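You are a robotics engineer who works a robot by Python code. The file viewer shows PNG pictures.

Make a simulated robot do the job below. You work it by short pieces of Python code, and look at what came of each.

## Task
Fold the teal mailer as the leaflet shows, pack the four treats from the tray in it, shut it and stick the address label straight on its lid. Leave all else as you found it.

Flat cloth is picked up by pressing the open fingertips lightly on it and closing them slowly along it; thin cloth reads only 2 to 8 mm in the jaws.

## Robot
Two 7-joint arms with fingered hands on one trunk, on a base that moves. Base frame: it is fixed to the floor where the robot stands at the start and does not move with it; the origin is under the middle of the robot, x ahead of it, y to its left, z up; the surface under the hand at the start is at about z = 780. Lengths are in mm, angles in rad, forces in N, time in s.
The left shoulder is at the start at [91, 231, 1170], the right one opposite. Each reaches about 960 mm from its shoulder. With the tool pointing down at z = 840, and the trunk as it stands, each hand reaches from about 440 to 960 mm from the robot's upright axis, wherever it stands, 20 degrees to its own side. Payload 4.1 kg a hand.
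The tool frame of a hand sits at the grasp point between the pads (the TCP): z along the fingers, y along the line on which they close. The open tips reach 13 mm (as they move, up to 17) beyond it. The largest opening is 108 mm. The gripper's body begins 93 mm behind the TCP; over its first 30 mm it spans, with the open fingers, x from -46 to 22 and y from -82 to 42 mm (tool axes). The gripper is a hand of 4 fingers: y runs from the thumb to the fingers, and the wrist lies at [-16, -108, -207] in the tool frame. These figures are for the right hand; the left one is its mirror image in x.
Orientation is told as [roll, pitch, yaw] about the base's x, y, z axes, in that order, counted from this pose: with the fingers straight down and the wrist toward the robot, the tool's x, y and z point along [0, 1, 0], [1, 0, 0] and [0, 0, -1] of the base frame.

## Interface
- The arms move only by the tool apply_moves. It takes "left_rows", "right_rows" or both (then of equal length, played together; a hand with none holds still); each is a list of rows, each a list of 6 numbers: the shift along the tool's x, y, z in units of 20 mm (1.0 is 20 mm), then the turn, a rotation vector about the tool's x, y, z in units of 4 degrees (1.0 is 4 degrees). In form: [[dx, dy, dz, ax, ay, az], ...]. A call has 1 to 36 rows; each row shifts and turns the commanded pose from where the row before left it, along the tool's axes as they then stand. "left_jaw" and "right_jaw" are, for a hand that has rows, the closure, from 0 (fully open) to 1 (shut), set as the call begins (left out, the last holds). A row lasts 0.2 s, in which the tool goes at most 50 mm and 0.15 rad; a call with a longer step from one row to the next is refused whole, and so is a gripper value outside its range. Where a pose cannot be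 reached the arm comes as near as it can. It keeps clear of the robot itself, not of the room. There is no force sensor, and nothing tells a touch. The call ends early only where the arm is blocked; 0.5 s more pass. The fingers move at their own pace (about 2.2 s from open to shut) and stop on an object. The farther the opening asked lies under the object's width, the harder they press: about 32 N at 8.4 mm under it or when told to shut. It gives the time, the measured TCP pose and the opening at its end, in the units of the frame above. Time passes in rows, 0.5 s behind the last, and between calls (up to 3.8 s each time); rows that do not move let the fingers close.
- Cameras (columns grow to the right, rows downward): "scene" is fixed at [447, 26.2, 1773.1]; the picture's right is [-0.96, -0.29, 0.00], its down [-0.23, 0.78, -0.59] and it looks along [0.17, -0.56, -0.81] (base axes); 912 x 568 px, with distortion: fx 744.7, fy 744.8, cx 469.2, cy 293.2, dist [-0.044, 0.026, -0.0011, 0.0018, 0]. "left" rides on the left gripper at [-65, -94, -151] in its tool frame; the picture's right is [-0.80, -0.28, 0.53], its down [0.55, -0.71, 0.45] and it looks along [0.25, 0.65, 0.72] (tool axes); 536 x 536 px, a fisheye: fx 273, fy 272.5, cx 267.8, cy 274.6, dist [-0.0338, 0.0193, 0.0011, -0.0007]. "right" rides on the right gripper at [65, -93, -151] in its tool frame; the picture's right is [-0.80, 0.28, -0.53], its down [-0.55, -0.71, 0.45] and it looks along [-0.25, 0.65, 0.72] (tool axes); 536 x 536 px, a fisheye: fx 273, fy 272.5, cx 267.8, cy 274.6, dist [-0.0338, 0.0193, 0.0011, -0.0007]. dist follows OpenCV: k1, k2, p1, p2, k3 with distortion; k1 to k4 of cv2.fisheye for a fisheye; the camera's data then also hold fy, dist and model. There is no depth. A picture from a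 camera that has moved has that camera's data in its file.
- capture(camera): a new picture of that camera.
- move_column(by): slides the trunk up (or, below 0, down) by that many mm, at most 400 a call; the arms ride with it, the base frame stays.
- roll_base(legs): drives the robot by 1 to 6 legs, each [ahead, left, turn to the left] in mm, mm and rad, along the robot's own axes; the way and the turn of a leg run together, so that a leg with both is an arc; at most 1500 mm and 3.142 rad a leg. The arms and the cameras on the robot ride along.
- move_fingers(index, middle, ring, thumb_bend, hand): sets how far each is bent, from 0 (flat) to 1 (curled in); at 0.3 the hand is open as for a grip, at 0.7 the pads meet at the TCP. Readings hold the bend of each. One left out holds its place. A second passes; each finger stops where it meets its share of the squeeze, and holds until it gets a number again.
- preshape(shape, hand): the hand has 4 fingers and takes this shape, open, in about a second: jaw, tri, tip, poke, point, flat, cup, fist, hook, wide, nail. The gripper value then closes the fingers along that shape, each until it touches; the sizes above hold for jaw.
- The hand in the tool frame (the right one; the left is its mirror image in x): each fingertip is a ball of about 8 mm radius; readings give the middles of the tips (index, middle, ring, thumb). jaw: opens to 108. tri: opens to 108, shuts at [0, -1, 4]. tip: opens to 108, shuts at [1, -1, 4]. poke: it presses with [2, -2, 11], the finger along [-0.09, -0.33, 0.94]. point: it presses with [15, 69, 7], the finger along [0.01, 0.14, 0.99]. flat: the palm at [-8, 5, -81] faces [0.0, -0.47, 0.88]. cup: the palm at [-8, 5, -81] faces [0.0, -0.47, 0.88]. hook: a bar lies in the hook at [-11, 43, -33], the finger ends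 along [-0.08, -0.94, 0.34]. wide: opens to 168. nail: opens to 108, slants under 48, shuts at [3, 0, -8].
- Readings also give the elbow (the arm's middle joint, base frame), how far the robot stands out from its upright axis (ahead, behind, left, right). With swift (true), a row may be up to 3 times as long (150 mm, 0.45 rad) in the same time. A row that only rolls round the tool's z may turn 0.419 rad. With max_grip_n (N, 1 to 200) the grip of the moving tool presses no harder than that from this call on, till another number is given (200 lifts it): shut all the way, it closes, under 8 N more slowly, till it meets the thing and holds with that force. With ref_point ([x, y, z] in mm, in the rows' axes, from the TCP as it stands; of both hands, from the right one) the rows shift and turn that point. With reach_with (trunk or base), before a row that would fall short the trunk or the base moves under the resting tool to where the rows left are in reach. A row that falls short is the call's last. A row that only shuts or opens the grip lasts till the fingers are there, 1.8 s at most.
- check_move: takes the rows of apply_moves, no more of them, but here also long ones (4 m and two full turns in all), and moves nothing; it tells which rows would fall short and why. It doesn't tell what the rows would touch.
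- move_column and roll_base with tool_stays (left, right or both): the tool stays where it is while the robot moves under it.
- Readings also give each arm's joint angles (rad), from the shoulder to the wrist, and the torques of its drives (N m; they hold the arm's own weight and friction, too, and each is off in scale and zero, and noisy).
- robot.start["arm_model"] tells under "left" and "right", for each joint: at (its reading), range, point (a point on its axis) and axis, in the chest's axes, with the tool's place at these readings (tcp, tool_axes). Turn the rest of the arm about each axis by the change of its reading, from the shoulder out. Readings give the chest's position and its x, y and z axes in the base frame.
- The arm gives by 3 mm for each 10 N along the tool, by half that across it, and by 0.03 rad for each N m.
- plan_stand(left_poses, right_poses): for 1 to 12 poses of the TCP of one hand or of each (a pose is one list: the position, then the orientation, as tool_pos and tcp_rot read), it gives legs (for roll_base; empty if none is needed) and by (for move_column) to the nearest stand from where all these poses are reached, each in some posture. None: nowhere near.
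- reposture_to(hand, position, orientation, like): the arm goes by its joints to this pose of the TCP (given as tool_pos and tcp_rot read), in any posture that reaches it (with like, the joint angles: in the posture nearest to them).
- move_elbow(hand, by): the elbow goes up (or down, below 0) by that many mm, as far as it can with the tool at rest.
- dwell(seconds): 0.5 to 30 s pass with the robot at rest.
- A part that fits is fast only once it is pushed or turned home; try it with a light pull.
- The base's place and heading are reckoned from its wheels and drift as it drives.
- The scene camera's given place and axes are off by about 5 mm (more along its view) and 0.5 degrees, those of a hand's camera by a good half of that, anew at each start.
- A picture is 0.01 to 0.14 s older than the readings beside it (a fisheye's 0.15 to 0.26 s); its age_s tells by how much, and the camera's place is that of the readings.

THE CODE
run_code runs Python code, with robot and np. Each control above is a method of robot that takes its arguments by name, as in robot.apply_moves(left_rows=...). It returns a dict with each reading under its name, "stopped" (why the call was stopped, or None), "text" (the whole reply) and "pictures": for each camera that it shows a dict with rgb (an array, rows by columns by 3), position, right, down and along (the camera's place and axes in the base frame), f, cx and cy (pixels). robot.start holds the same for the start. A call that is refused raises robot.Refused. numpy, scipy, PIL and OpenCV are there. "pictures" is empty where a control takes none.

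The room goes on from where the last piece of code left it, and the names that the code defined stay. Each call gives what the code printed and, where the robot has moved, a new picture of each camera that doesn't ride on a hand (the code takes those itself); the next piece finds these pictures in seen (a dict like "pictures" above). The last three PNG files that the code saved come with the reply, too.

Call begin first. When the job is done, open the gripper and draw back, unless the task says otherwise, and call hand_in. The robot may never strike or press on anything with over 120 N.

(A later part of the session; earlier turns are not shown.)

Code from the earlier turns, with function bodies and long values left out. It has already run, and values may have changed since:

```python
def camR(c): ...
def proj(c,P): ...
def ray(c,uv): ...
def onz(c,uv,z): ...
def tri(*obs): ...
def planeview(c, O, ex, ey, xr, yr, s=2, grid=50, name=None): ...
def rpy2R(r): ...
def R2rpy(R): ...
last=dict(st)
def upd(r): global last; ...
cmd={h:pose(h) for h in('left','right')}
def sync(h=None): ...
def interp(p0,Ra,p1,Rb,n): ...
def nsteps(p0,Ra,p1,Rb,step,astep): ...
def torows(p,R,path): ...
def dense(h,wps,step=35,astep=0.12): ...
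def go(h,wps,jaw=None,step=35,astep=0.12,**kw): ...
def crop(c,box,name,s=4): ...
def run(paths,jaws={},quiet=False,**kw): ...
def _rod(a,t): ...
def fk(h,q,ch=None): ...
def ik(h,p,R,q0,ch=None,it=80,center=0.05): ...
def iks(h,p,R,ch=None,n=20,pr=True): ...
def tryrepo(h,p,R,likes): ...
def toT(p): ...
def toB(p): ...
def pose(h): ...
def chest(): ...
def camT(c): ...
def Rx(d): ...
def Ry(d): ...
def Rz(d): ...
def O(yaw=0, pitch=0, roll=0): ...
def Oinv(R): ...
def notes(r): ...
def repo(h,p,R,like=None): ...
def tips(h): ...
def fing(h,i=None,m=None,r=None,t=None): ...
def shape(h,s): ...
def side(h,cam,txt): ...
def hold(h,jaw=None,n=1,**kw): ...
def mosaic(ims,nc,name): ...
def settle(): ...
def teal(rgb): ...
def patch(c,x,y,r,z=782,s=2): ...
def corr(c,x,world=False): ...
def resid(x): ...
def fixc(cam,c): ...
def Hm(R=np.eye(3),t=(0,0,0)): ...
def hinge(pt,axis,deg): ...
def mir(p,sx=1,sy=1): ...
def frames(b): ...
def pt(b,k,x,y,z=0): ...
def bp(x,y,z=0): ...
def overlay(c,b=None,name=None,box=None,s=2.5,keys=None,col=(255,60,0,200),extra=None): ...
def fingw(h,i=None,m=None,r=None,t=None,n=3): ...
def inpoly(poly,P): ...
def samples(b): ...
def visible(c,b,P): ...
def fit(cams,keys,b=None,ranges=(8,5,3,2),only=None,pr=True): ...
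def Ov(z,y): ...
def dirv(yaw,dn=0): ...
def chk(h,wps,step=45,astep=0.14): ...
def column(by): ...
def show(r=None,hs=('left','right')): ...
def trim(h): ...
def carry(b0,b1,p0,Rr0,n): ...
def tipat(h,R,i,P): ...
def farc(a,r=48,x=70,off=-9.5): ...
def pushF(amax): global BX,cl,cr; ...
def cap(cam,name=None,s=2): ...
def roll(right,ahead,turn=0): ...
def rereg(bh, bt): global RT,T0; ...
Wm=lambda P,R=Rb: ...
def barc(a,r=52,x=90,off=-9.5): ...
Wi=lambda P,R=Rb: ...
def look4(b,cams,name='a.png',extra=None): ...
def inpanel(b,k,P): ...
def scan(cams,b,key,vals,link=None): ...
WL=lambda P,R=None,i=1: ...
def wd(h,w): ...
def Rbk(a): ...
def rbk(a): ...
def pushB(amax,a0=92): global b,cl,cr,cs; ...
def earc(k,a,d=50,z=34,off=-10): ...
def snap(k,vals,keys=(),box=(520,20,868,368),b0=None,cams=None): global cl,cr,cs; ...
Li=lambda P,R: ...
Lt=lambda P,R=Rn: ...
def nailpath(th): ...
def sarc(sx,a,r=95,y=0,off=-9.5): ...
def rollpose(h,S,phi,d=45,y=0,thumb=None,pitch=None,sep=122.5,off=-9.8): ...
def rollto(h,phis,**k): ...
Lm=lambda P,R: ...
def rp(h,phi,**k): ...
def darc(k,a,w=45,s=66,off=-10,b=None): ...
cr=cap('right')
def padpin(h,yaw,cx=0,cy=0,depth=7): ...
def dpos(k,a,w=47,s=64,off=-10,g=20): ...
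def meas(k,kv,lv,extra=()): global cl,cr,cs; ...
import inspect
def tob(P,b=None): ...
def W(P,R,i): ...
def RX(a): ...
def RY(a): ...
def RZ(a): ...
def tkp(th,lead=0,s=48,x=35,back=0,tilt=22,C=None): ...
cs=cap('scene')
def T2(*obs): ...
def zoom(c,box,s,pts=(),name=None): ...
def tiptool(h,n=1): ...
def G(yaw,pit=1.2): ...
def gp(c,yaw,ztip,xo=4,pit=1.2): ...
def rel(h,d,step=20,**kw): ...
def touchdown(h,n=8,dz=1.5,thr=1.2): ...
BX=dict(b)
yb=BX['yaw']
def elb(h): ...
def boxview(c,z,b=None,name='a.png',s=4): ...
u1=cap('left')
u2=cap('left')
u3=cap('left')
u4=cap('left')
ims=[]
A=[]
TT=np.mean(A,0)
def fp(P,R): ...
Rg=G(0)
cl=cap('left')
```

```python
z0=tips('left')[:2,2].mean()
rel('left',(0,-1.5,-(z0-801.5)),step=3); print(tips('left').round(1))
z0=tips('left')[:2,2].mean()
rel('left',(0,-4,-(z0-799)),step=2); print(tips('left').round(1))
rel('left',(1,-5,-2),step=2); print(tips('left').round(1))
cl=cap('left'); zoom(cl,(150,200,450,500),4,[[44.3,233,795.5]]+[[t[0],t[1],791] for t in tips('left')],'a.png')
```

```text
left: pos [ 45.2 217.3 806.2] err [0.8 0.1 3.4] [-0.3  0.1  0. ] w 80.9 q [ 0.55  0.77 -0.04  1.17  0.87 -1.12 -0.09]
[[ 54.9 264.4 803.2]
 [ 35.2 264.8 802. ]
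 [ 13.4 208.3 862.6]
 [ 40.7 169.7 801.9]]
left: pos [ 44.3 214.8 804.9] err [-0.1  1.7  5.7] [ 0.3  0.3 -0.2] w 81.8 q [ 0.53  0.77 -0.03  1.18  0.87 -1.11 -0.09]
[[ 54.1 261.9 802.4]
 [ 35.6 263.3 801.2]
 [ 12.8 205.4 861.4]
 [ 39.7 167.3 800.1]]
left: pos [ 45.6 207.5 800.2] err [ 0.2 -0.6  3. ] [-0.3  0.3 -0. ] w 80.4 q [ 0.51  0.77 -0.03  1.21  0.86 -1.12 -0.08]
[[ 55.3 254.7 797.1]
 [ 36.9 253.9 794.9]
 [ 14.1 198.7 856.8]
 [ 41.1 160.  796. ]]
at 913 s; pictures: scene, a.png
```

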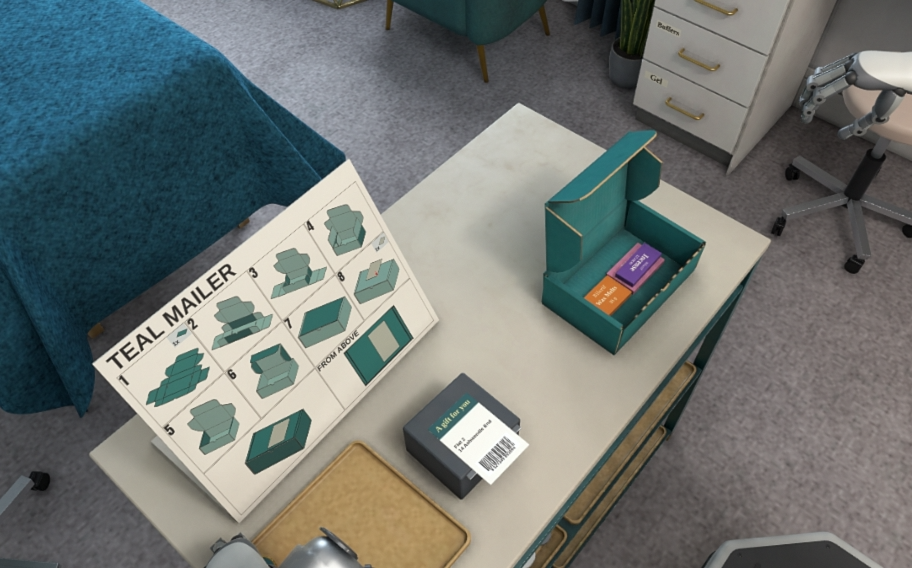

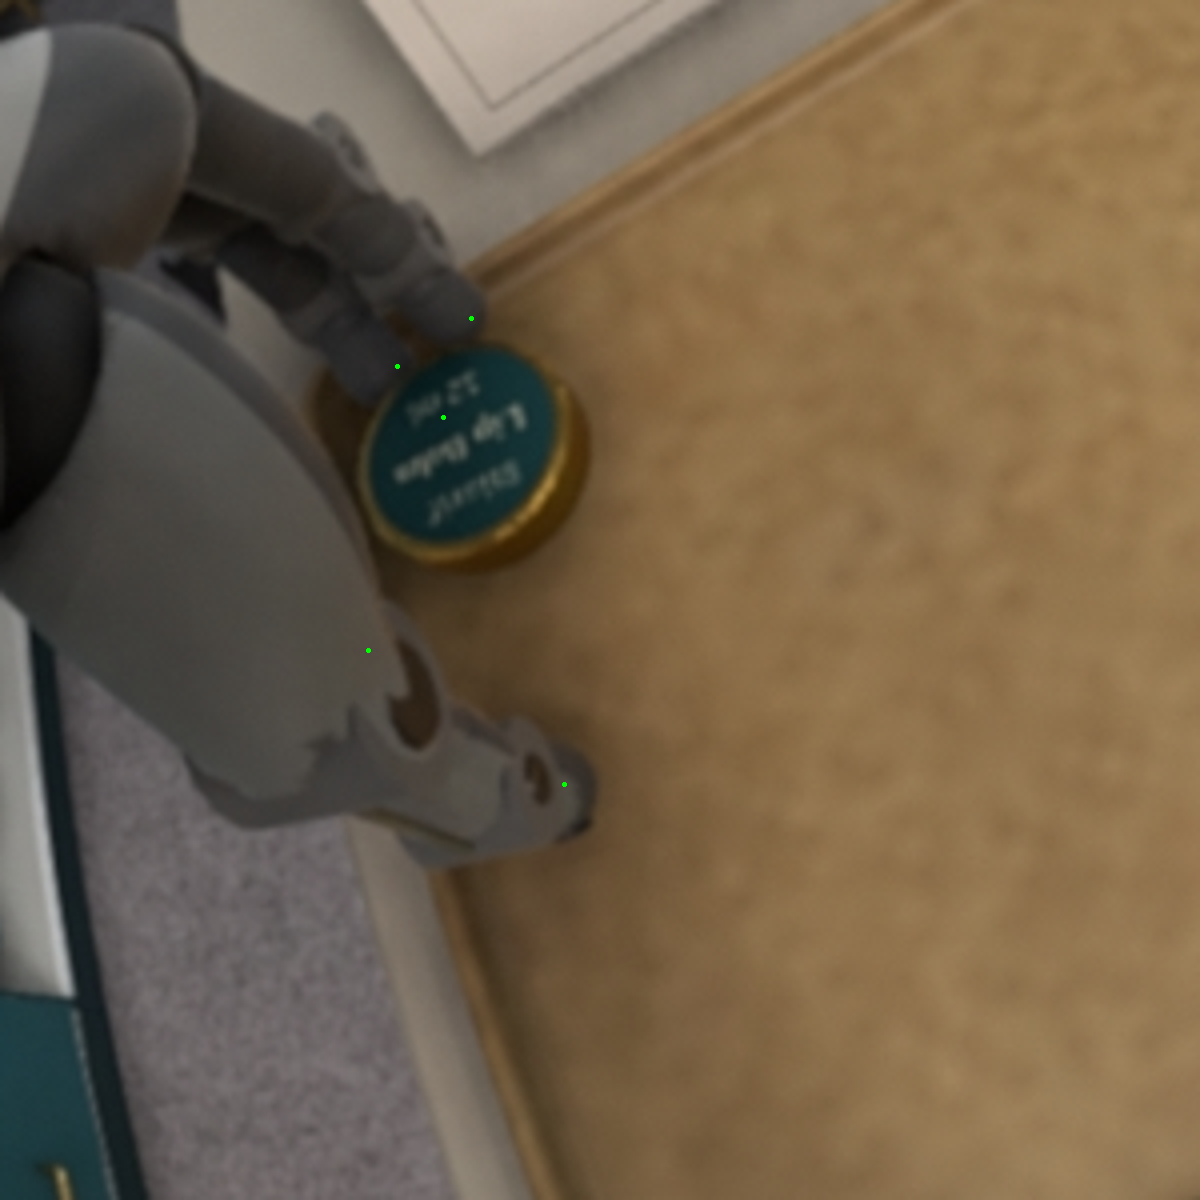

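```python
rel('left',(2,-12,-0.5),step=3); print(tips('left').round(1))
hold('left',0.5,3,max_grip_n=12); print(last['left_grip_width'],tips('left').round(1))
cl=cap('left'); i1=zoom(cl,(150,200,450,500),3)
hold('left',1.0,4,max_grip_n=12); print(last['left_grip_width'],tips('left').round(1)); zT=pose('left')[0][2]
cl=cap('left'); i2=zoom(cl,(150,200,450,500),3)
mosaic([i1,i2],2,'a.png')
```

```text
left: pos [ 47.  195.3 796.9] err [-0.5 -0.8  0.2] [-0.3  0.3 -0. ] w 81.1 q [ 0.47  0.77 -0.01  1.26  0.86 -1.13 -0.06]
[[ 56.7 242.5 793.8]
 [ 38.4 243.3 792.2]
 [ 15.4 186.5 853.5]
 [ 42.4 147.8 792.7]]
54.7 [[ 57.5 229.4 794.7]
 [ 37.8 229.6 792.6]
 [ 14.9 185.8 854.4]
 [ 44.5 159.5 793.4]]
35.9 [[ 57.  221.4 794.4]
 [ 38.1 219.6 792.9]
 [ 15.2 186.2 860.1]
 [ 44.8 169.2 793. ]]
at 918 s; pictures: scene, a.png
```

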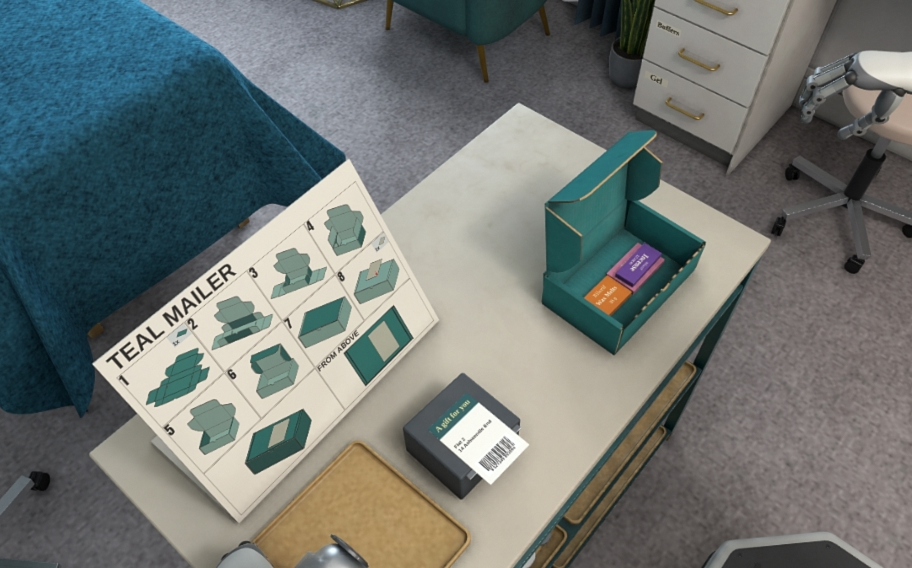

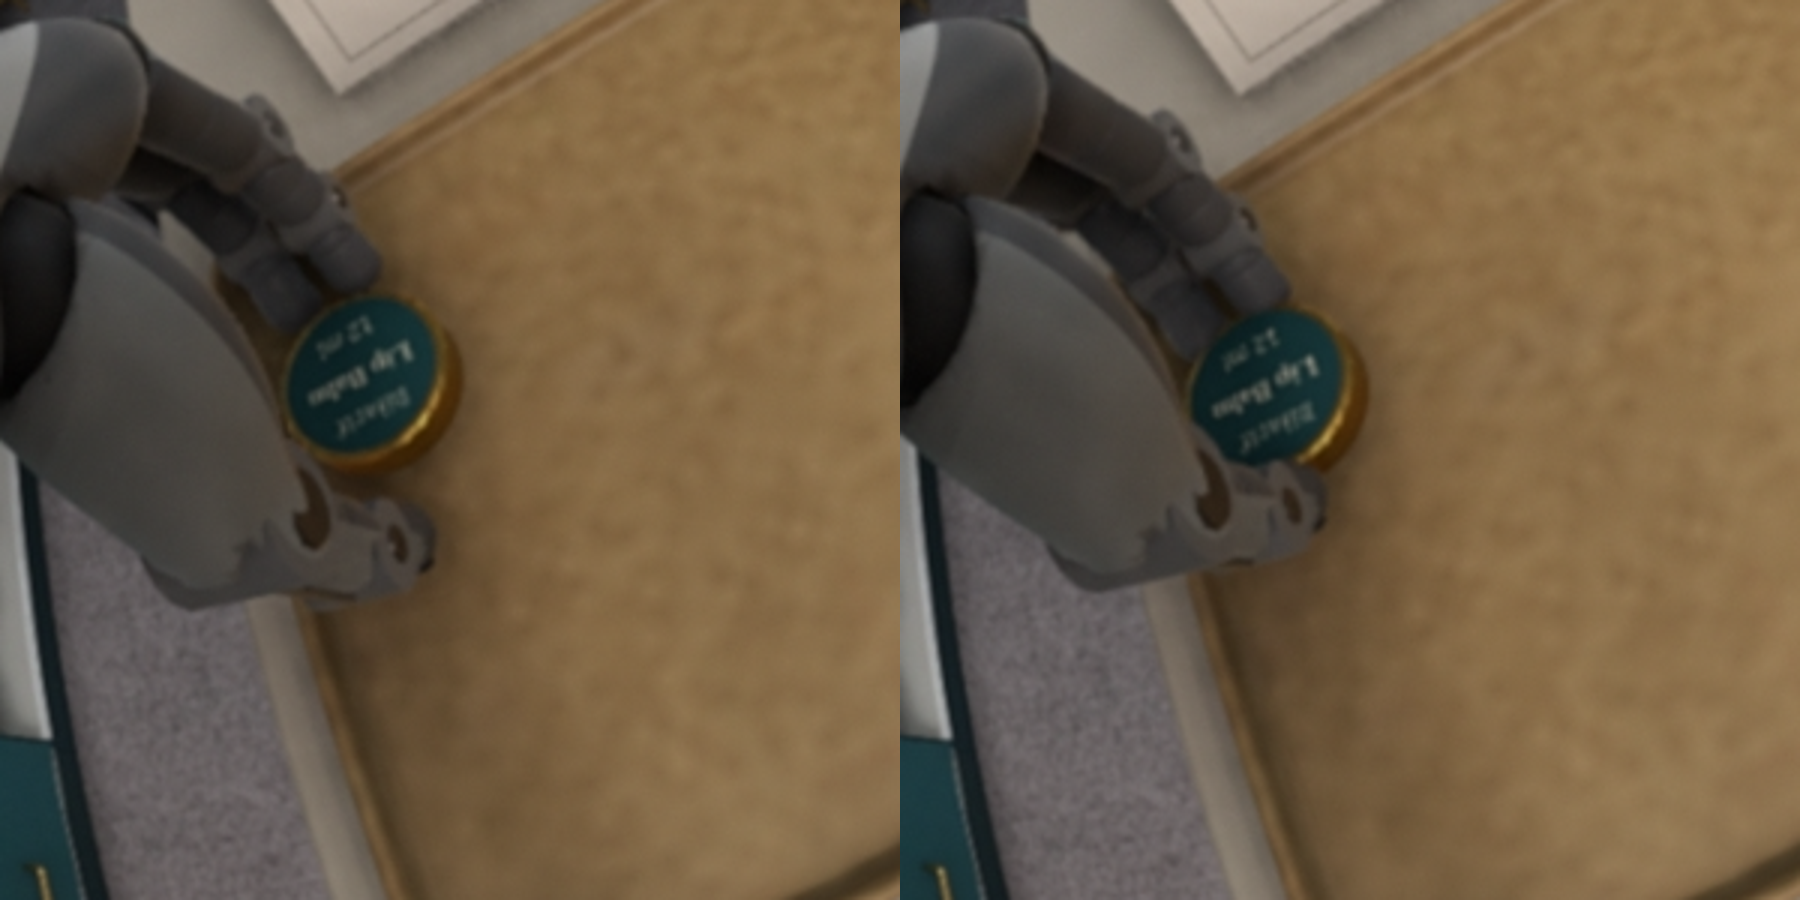

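```python
rel('left',(0,0,30),step=8); print(last['left_grip_width'])
cl=cap('left'); zoom(cl,(150,200,450,500),3,[],'a.png')
if last['left_grip_width']>30:
    go('left',[(np.array([80,170,860.]),G(0)),(np.array([180,110,900.]),G(0))],step=20)
    print(last['left_grip_width'])
    go('left',[(np.array([300,70,915.]),G(0)),(np.array([560,60,915.]),G(yb)),(bp(-35,-60,120),G(yb))],step=30)
    print(last['left_grip_width'])
    b,ims=snap('TK',[60,65],['LID','B','x','y','yaw'],b0=BX)
    boxview(cl,12.5,name='b.png')
```

```text
left: pos [ 48.4 196.6 829. ] err [0.9 0.5 2.3] [-0.5  0.3 -0. ] w 35.9 q [ 0.48  0.8  -0.    1.31  0.87 -1.19 -0.02]
35.9
left: pos [179.4 111.4 902.2] err [-0.6  1.4  2.2] [-0.5  0.3 -0. ] w 36.0 q [ 0.3   0.77  0.02  1.98  0.74 -1.5   0.39]
36.0
left: pos [699.5  81.  902.4] err [1.9 3.2 0.4] [-0.   0.1  0.3] w 35.6 q [ 0.88  0.22 -1.02  1.92  0.28 -1.79  1.35]
35.6
{'TK': 63.4, 'LID': 0.1, 'B': 83.0, 'x': 735.3, 'y': 136.9, 'yaw': -2.2} n 1404 med 0.51
at 928 s; pictures: scene, a.png, b.png
```

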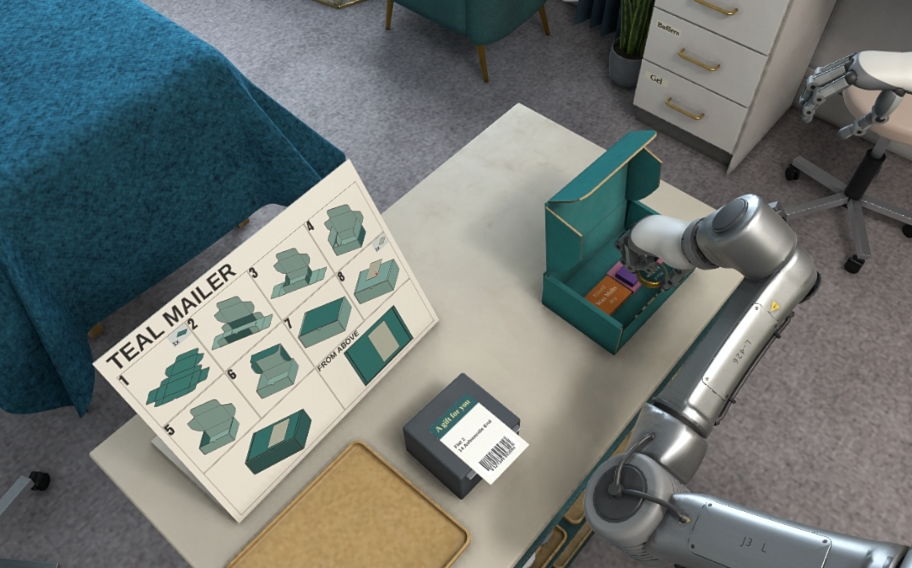

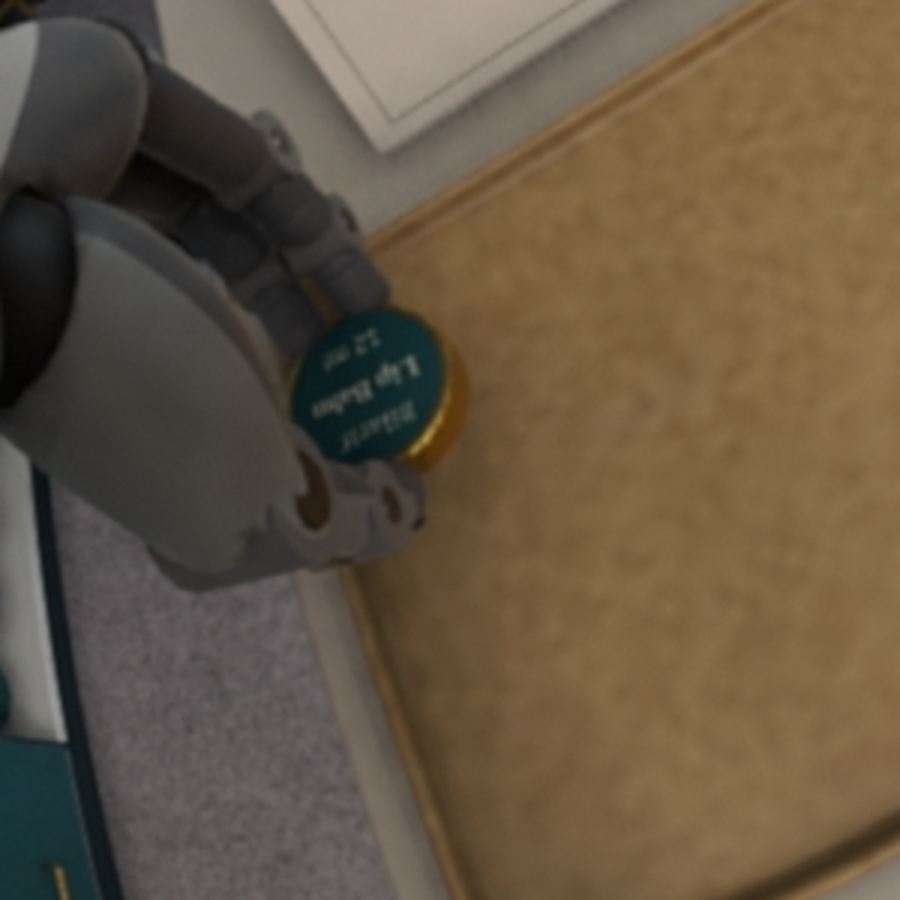

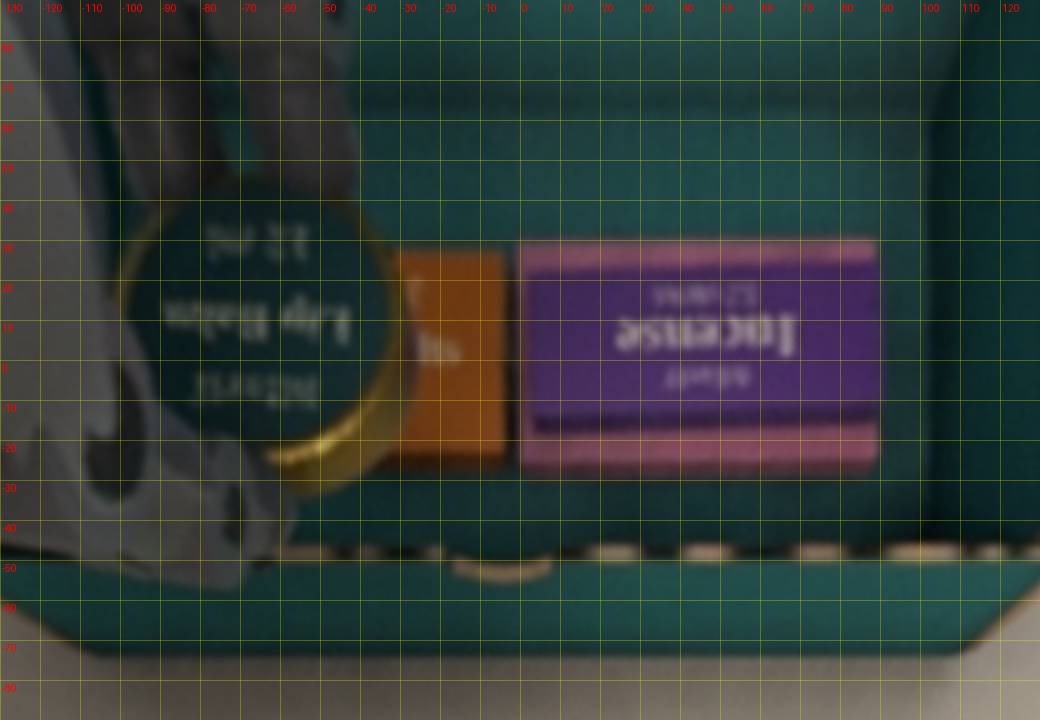

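```python
go('left',[(bp(-35,-20,103),G(yb)),(bp(-36,1,92),G(yb))],step=20); trim('left')
go('left',[(bp(-36,2,34),G(yb))],step=15); trim('left')
touchdown('left',n=9,thr=2.2)
print(tob(pose('left')[0]))
```

```text
left: pos [700.1 142.3 873.7] err [ 1.1  3.5 -0.3] [-0.2  0.1  0.3] w 36.4 q [ 0.92  0.22 -1.01  1.71  0.3  -1.6   1.3 ]
left: pos [699.5 139.6 814.7] err [ 0.4 -0.2 -1.3] [-0.1  0.2 -0.2] w 35.5 q [ 0.86  0.22 -1.08  1.64  0.24 -1.48  1.31]
  z 814.3 e 0.7 tips [811.9 810.6 882.3 810.2]
  z 813.9 e 1.8 tips [811.5 810.2 881.9 809.8]
  z 813.4 e 2.8 tips [811.  809.7 881.4 809.3]
[-38.31857533   2.17896697  31.4       ]
at 934 s; pictures: scene
```

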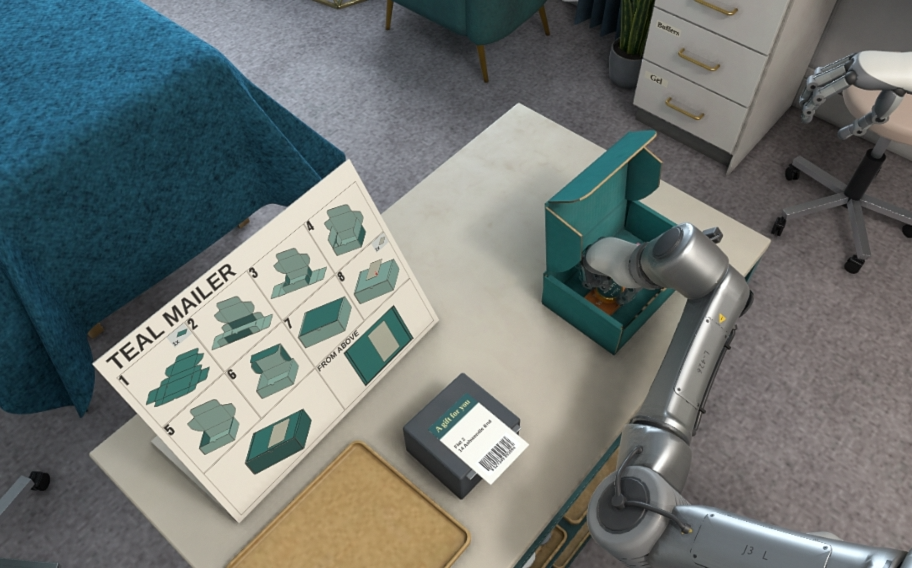

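```python
touchdown('left',n=5,thr=1.5)
cl=cap('left','a.png',2)
```

```text
z 811.8 e -0.1 tips [809.4 808.1 879.8 807.7]
  z 809.6 e -0.8 tips [807.2 805.9 877.6 805.5]
  z 808.6 e -0.3 tips [806.2 804.9 876.6 804.5]
  z 809.0 e 1.6 tips [806.6 805.3 877.  804.9]
at 937 s; pictures: scene, a.png
```

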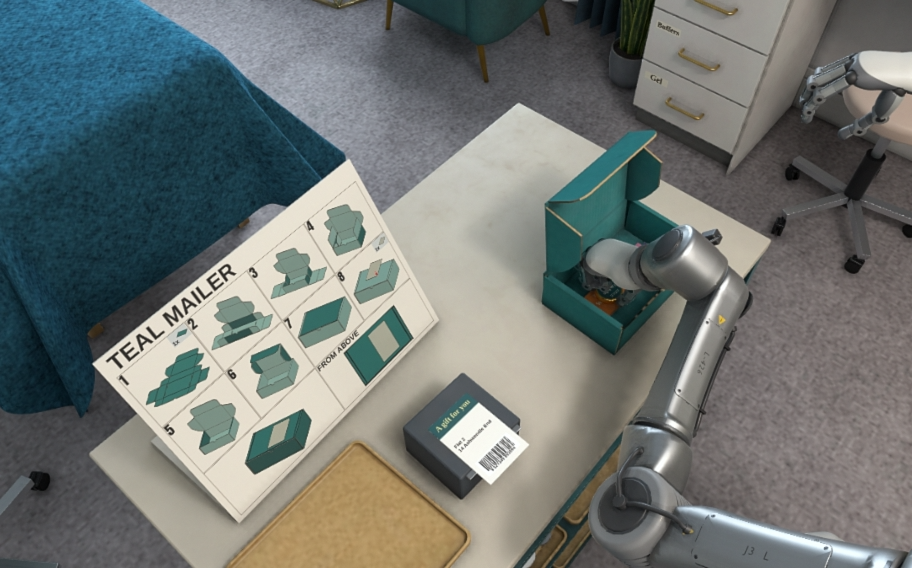

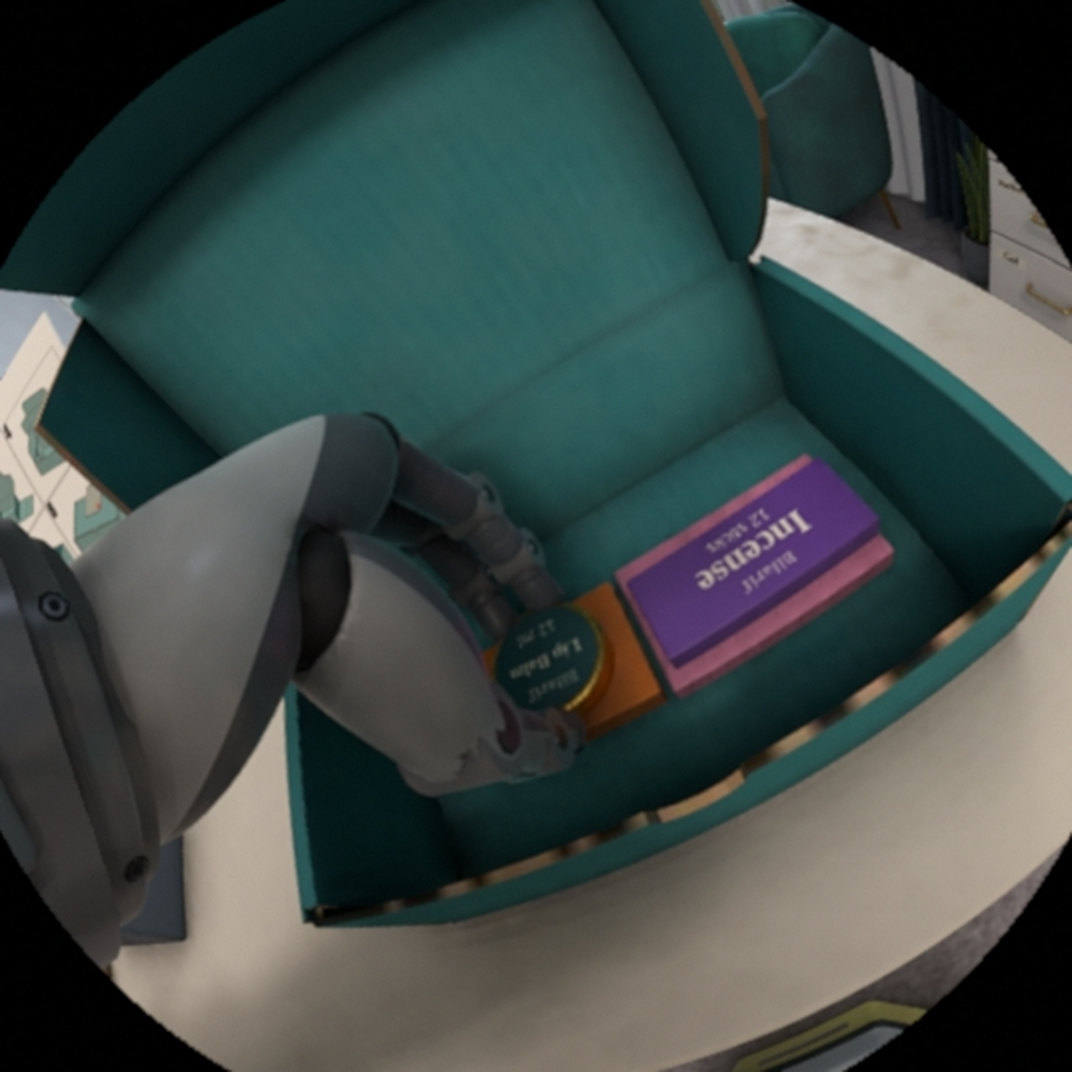

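```python
hold('left',0.46,3); print(last['left_grip_width'])
go('left',[(bp(-36,2,50),G(yb)),(bp(-35,-2,92),G(yb)),(bp(-33,-60,122),G(yb)),(bp(-110,-110,130),G(yb))],step=20)
b,ims=snap('TK',[60,65],['LID','B','x','y','yaw','DL','DR','F'],b0=BX)
cl=cap('left','a.png',2); print(chest()[0])
```

```text
57.8
left: pos [618.7  30.6 915.5] err [-2.  -0.1  3.5] [ 0.2 -0.2  0.3] w 57.8 q [ 0.77  0.38 -0.98  2.23  0.28 -1.9   1.35]
{'TK': 63.9, 'LID': -0.4, 'B': 83.4, 'x': 734.9, 'y': 137.2, 'yaw': -2.4, 'DL': 94.4, 'DR': 95.4, 'F': 87.0} n 1670 med 0.52
[ 615.61365839 -496.9408653  1185.7       ]
at 942 s; pictures: scene, a.png
```

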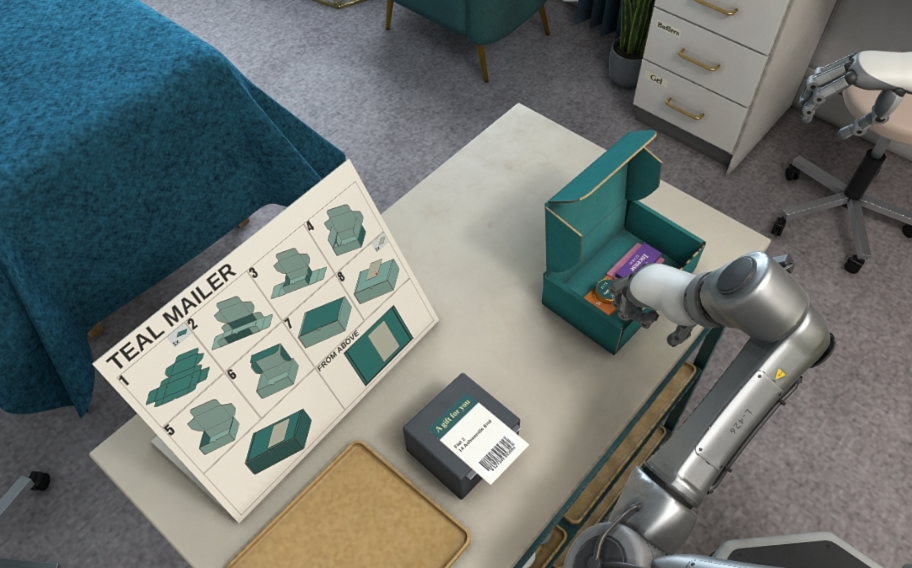

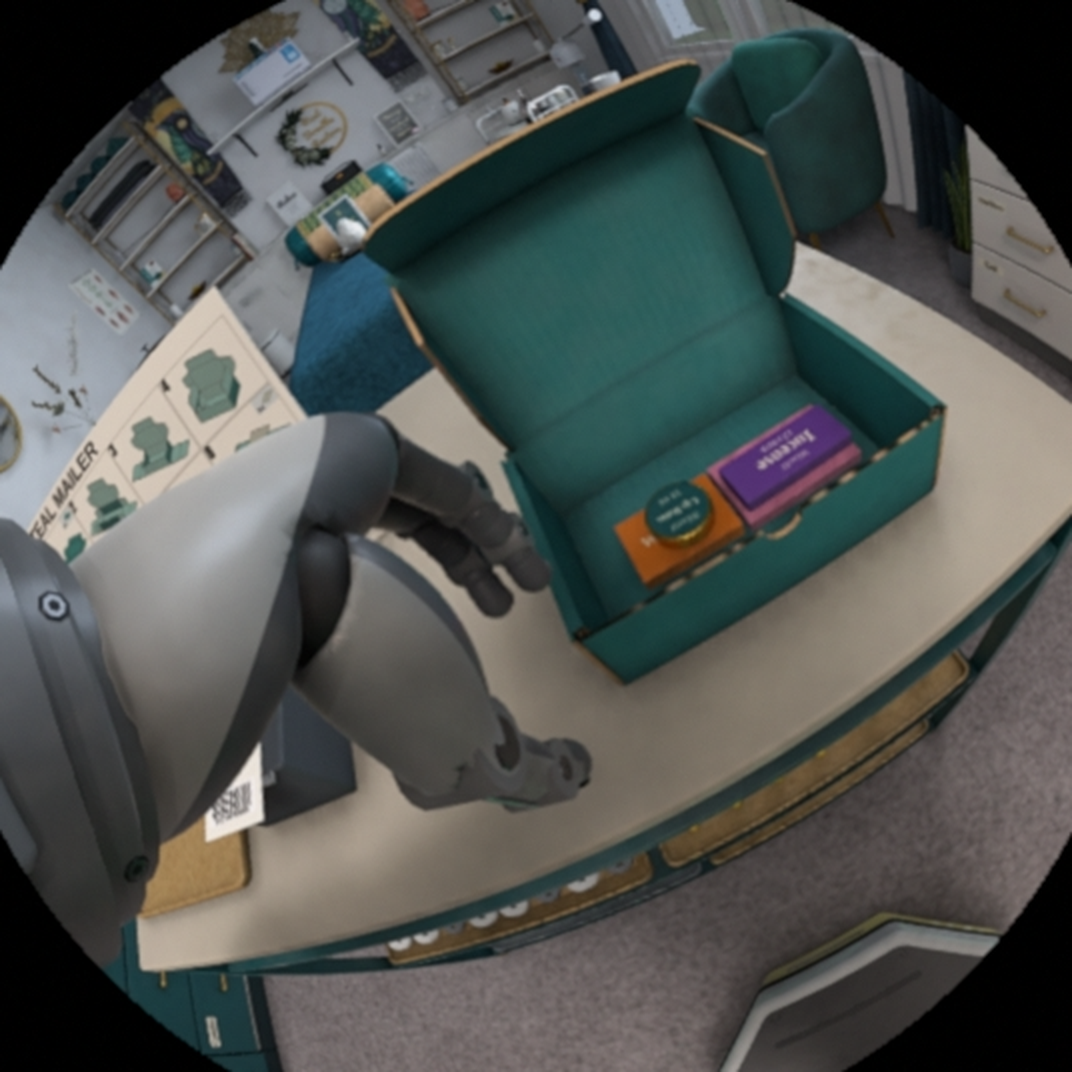

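```python
BX=dict(b); yb=BX['yaw']
go('left',[(np.array([540,40,940.]),O(-45,10))])
shape('left','jaw')
fingw('left',0.17,0.17,0.17,0.15)
A=[]
for i in range(4):
    fingw('left',0.17,0.17,0.17,0.15,n=1); A.append(tiptool('left'))
FH=np.mean(A,0); print(FH.round(1), np.std(A,0).round(1))
for pit in (10,20):
    R=O(yb-90,pit); print(pit,((FH@R.T)@RZ(yb)).round(1))
    p=bp(-114,10,80)-R@FH[1]; print(p,wd('left',(p,R))); iks('left',p,R,n=8)
```

```text
left: pos [538.1  40.1 941.1] err [-1.9  0.1  1.1] [ 0.3 -0.3  0.3] w 57.8 q [ 0.7   0.84 -0.82  2.37  0.69 -1.21  0.65]
[0.2, 0.17, 0.17, 0.2] [[-9.8, 79.0, -4.7], [10.0, 85.9, -1.1], [29.5, 83.0, -7.2], [8.9, -73.0, -3.7]]
[0.17, 0.17, 0.17, 0.19] [[-10.6, 82.4, -6.9], [10.0, 85.9, -1.1], [29.5, 83.0, -7.2], [8.9, -73.0, -3.7]]
[0.17, 0.17, 0.17, 0.19] [[-10.6, 82.4, -6.9], [10.0, 85.9, -1.1], [29.5, 83.0, -7.2], [8.9, -73.0, -3.7]]
[0.17, 0.17, 0.17, 0.19] [[-10.6, 82.4, -6.9], [10.0, 85.9, -1.1], [29.5, 83.0, -7.2], [8.9, -73.0, -3.7]]
[0.17, 0.17, 0.17, 0.18] [[-10.6, 82.4, -6.9], [10.0, 85.9, -1.1], [29.5, 83.0, -7.2], [8.9, -73.0, -3.7]]
[[-10.6  82.4  -6.9]
 [ 10.   85.9  -1.1]
 [ 29.5  83.   -7.2]
 [  8.9 -73.   -3.7]] [[0. 0. 0.]
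 [0. 0. 0.]
 [0. 0. 0.]
 [0. 0. 0.]]
10 [[ 79.9 -10.6  21.1]
 [ 84.4  10.   16. ]
 [ 80.5  29.5  21.5]
 [-72.5   8.9  -9. ]]
[536.62287289 145.44964204 846.00033301] 606
left [ 1.12  0.77 -1.36  1.18 -0.83  0.91  1.72] margin 1.09 elbow [ 193.  -90. 1097.] wrist [ 395.  167. 1031.]
left [ 0.89  0.66 -0.77  1.55  1.67 -1.17 -0.85] margin 0.83 elbow [ 203. -118. 1021.] wrist [ 395.  168. 1031.]
left [ 1.79  0.54 -2.38  1.22 -2.66 -0.77 -1.99] margin 0.18 elbow [ 330.  -38. 1288.] wrist [ 395.  168. 1031.]
left [ 1.78 -0.26  2.54  1.53  1.96  1.68  0.48] margin 0.03 elbow [ 572.  -77. 1195.] wrist [ 395.  167. 1031.]
20 [[ 75.1 -10.6  34.7]
 [ 80.3  10.   30.4]
 [ 75.5  29.5  35.2]
 [-69.9   8.9 -21.5]]
[540.6799944  145.28162567 831.58680781] 619
left [ 1.01  0.74 -1.28  1.12 -0.68  0.93  1.53] margin 1.07 elbow [ 191. -106. 1057.] wrist [369. 169. 989.]
left [ 0.77  0.58 -0.6   1.48  1.72 -1.21 -1.  ] margin 0.8 elbow [ 215. -139.  980.] wrist [369. 169. 989.]
left [ 1.65  0.6  -2.26  1.15 -2.64 -0.87 -2.09] margin 0.22 elbow [ 295.  -37. 1243.] wrist [369. 169. 989.]
left [ 1.67 -0.22  2.54  1.46  2.04  1.8   0.46] margin 0.03 elbow [ 547.  -66. 1166.] wrist [369. 169. 989.]
at 952 s; pictures: scene
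```

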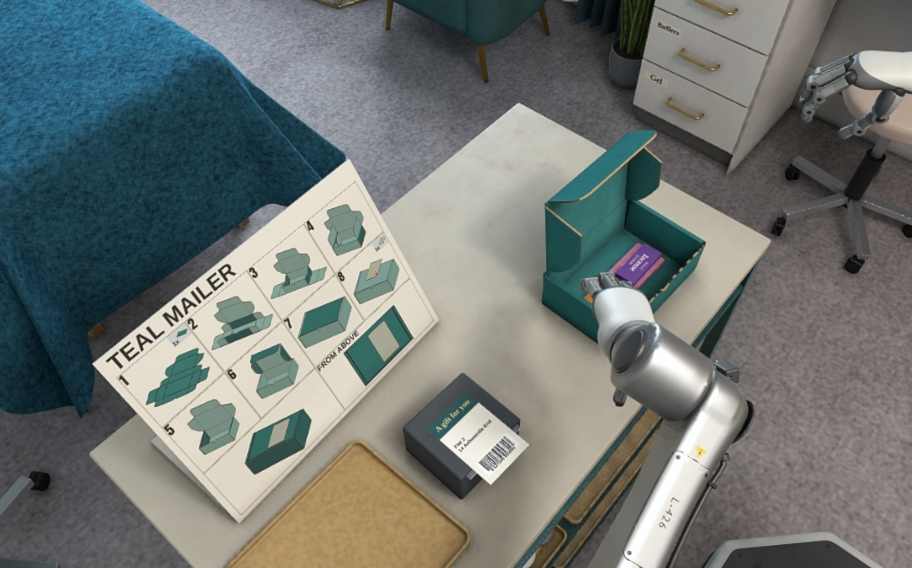

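```python
fingw('left',0.17,1.0,0.17,0.3,n=3)
FH=tiptool('left'); print(FH.round(1))
Rh=O(yb-90,10)
def Lh(P,R=None):
    R=Rh if R is None else R
    return (np.array(P,float)-R@(FH[0]+FH[2])/2,R)
wps=[Lh(bp(-140,-20,135),O(-75,10)),Lh(bp(-125,0,115)),Lh(bp(-114.5,0,92))]
r_=chk('left',wps)
go('left',wps,step=25); trim('left')
print([tob(t).round(1) for t in tips('left')])
b,ims=snap('TK',[60,65],['x','y','yaw'],b0=BX)
look4(b,[cs,cl,cr])
```

```text
[0.17, 0.74, 0.17, 0.31] [[-10.6, 82.4, -6.9], [11.0, 1.2, -4.8], [29.5, 83.0, -7.2], [7.4, -61.4, 1.5]]
[[-10.6  82.4  -6.9]
 [ 11.    1.2  -4.8]
 [ 29.5  83.   -7.2]
 [  7.4 -61.4   1.5]]
8 every row is in reach
left fingertips at the last pose, as now bent (base frame): [[453.0, -630.0, 874.0], [507.0, -567.0, 859.0], [489.0, -648.0, 876.0], [529.0, -512.0, 841.0]]
left: pos [536.8 135.4 852.4] err [-3.1 -0.5 -0.3] [-0.2 -0.2  0.1] w 129.2 q [ 0.94  0.74 -0.88  1.62  1.75 -1.07 -0.82]
[array([-113. ,  -20. ,   92.6]), array([-220.8,    0.1,  110.5]), array([-112.6,   20.1,   93.1]), array([-253.3,   -2.6,   59.9])]
{'TK': 64.7, 'x': 735.4, 'y': 136.7, 'yaw': -2.5} n 1450 med 0.55
at 959 s; pictures: scene, a.png
```

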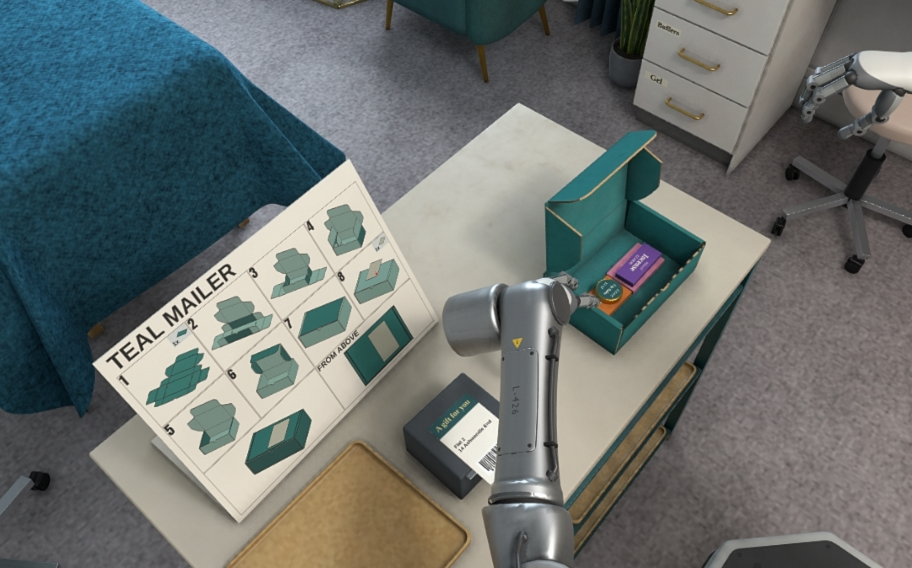

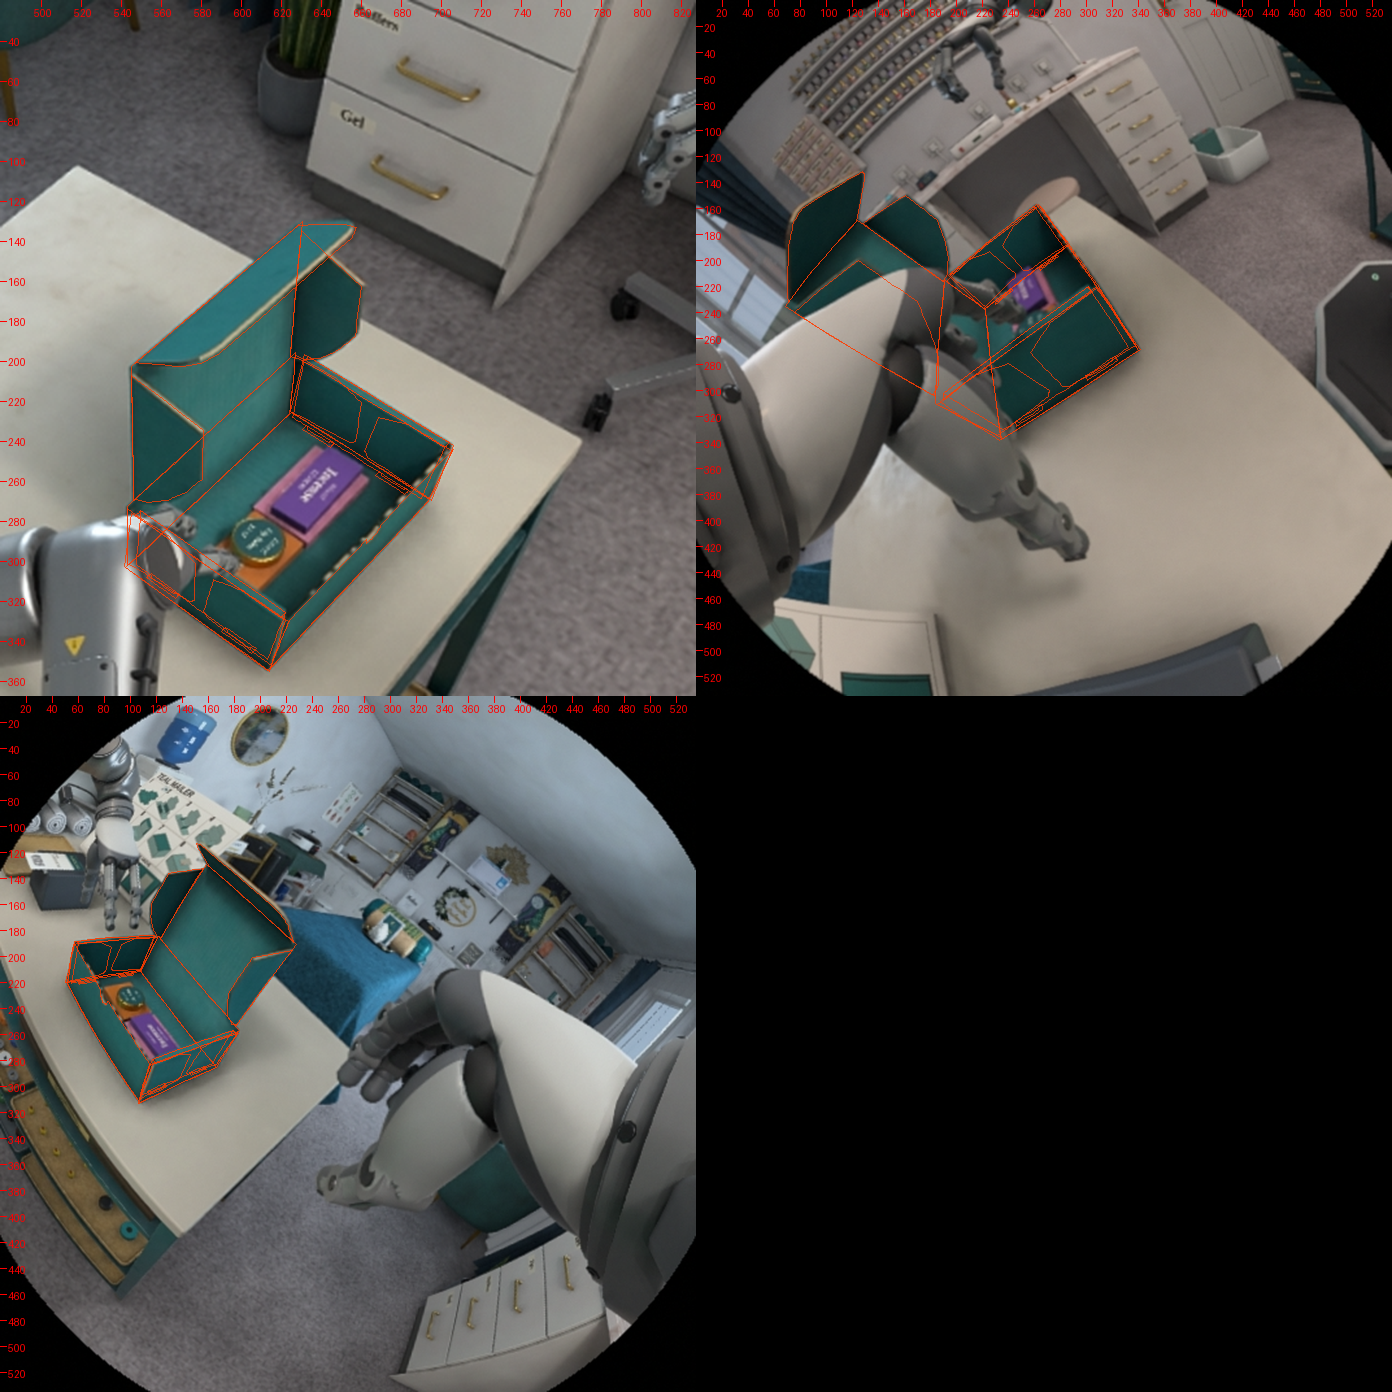

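```python
BX=dict(b); yb=BX['yaw']
rel('left',(-1,0,-8),step=4); print([tob(t).round(1) for t in tips('left')[[0,2]]])
for i in range(5):
    rel('left',(0,0,-2.2),quiet=True); print((pose('left')[0]-cmd['left'][0]).round(1),[tob(t).round(1) for t in tips('left')[[0,2]]])
shape('right','jaw')
go('right',[(np.array([880,-20,1030.]),O(10,15)),(bp(0,-120,230),O(yb,10))],jaw=0.0)
b,ims=snap('TK',[60,65],['x','y','yaw'],b0=BX)
look4(b,[cs,cl,cr])
```

```text
left: pos [541.9 135.6 845.5] err [ 3.  -0.2  0.8] [0.2 0.2 0.3] w 129.2 q [ 0.93  0.73 -0.89  1.62  1.73 -1.06 -0.82]
[array([-113.2,  -19.5,   84.3]), array([-112.9,   20.6,   84.8])]
[0.9 0.3 1.6] [array([-115.3,  -19.1,   82.9]), array([-115. ,   21. ,   83.4])]
[1.8 0.1 1.3] [array([-114.4,  -19.2,   80.4]), array([-114.1,   20.9,   80.9])]
[ 2.  -0.4  1.6] [array([-114. ,  -18.8,   78.2]), array([-113.9,   20.4,   79.4])]
[2.7 0.4 3.4] [array([-113.5,  -18.2,   78.2]), array([-113.4,   21. ,   79.3])]
[ 2.  -0.   3.5] [array([-114.7,  -19.8,   76.2]), array([-114.1,   20.6,   77.4])]
NOTE ['right hand out of reach, approached as far as the arm can: row 6 (row 6: joint 2, 4 at its end (1 is at the shoulder); short by 30.0 mm and 0.052 rad)']
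right: pos [ 877.2  -18.8 1027.6] err [147.  -35.6  15.6] [ 5.1  0.4 12.7] w 103.3 q [-0.45  2.54 -0.1   2.52 -0.29 -0.62  2.6 ]
Traceback (most recent call last):
  File "code144", line 6, in <module>
    go('right',[(np.array([880,-20,1030.]),O(10,15)),(bp(0,-120,230),O(yb,10))],jaw=0.0)
    ~~^^^^^^^^^^^^^^^^^^^^^^^^^^^^^^^^^^^^^^^^^^^^^^^^^^^^^^^^^^^^^^^^^^^^^^^^^^^^^^^^^^
  File "code3", line 52, in go
    return run({h:dense(h,wps,step,astep)},{h:jaw},**kw)
  File "code6", line 24, in run
    show(r,list(paths)); [sync(h) for h in paths]; raise RuntimeError('short/stopped')
                                                   ^^^^^^^^^^^^^^^^^^^^^^^^^^^^^^^^^^^
RuntimeError: short/stopped
at 969 s; pictures: scene
```

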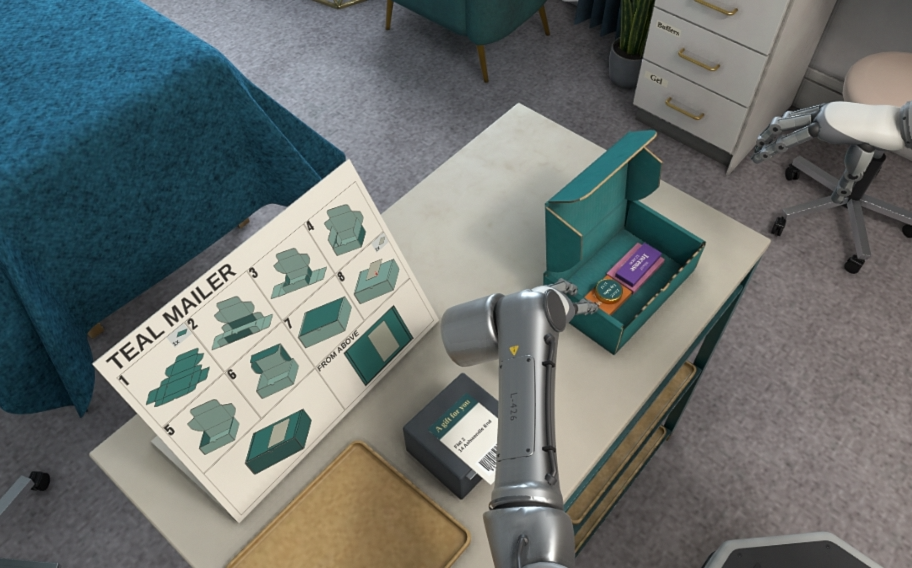

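```python
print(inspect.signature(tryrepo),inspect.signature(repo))
P=np.array([900,110,1060.]); R=O(15,5)
print(wd('right',(P,R))); iks('right',P,R,n=10)
go('right',[(np.array([920,90,1040.]),O(15,10))]); 
print(last['right_elbow'])
b,ims=snap('TK',[60,65],['x','y','yaw'],b0=BX)
i1=zoom(cl,(200,190,360,350),5); i2=zoom(cr,(0,100,200,300),4); mosaic([i1,i2],2,'a.png')
```

```text
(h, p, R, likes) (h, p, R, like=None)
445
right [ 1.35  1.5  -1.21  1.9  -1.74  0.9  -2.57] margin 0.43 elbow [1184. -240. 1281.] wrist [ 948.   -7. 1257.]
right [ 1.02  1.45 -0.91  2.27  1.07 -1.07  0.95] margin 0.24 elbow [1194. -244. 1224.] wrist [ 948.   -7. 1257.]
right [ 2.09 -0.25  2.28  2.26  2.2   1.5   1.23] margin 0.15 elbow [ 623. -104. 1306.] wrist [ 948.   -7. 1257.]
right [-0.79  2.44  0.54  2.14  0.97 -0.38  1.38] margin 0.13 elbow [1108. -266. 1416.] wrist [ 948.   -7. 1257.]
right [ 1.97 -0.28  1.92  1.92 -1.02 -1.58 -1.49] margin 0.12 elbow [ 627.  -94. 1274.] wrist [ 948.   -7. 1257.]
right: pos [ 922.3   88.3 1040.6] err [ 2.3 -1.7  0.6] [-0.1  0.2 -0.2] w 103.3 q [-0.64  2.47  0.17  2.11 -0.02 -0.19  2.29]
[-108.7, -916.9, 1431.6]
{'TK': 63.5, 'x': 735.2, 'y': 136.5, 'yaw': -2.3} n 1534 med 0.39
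at 971 s; pictures: scene, a.png
```

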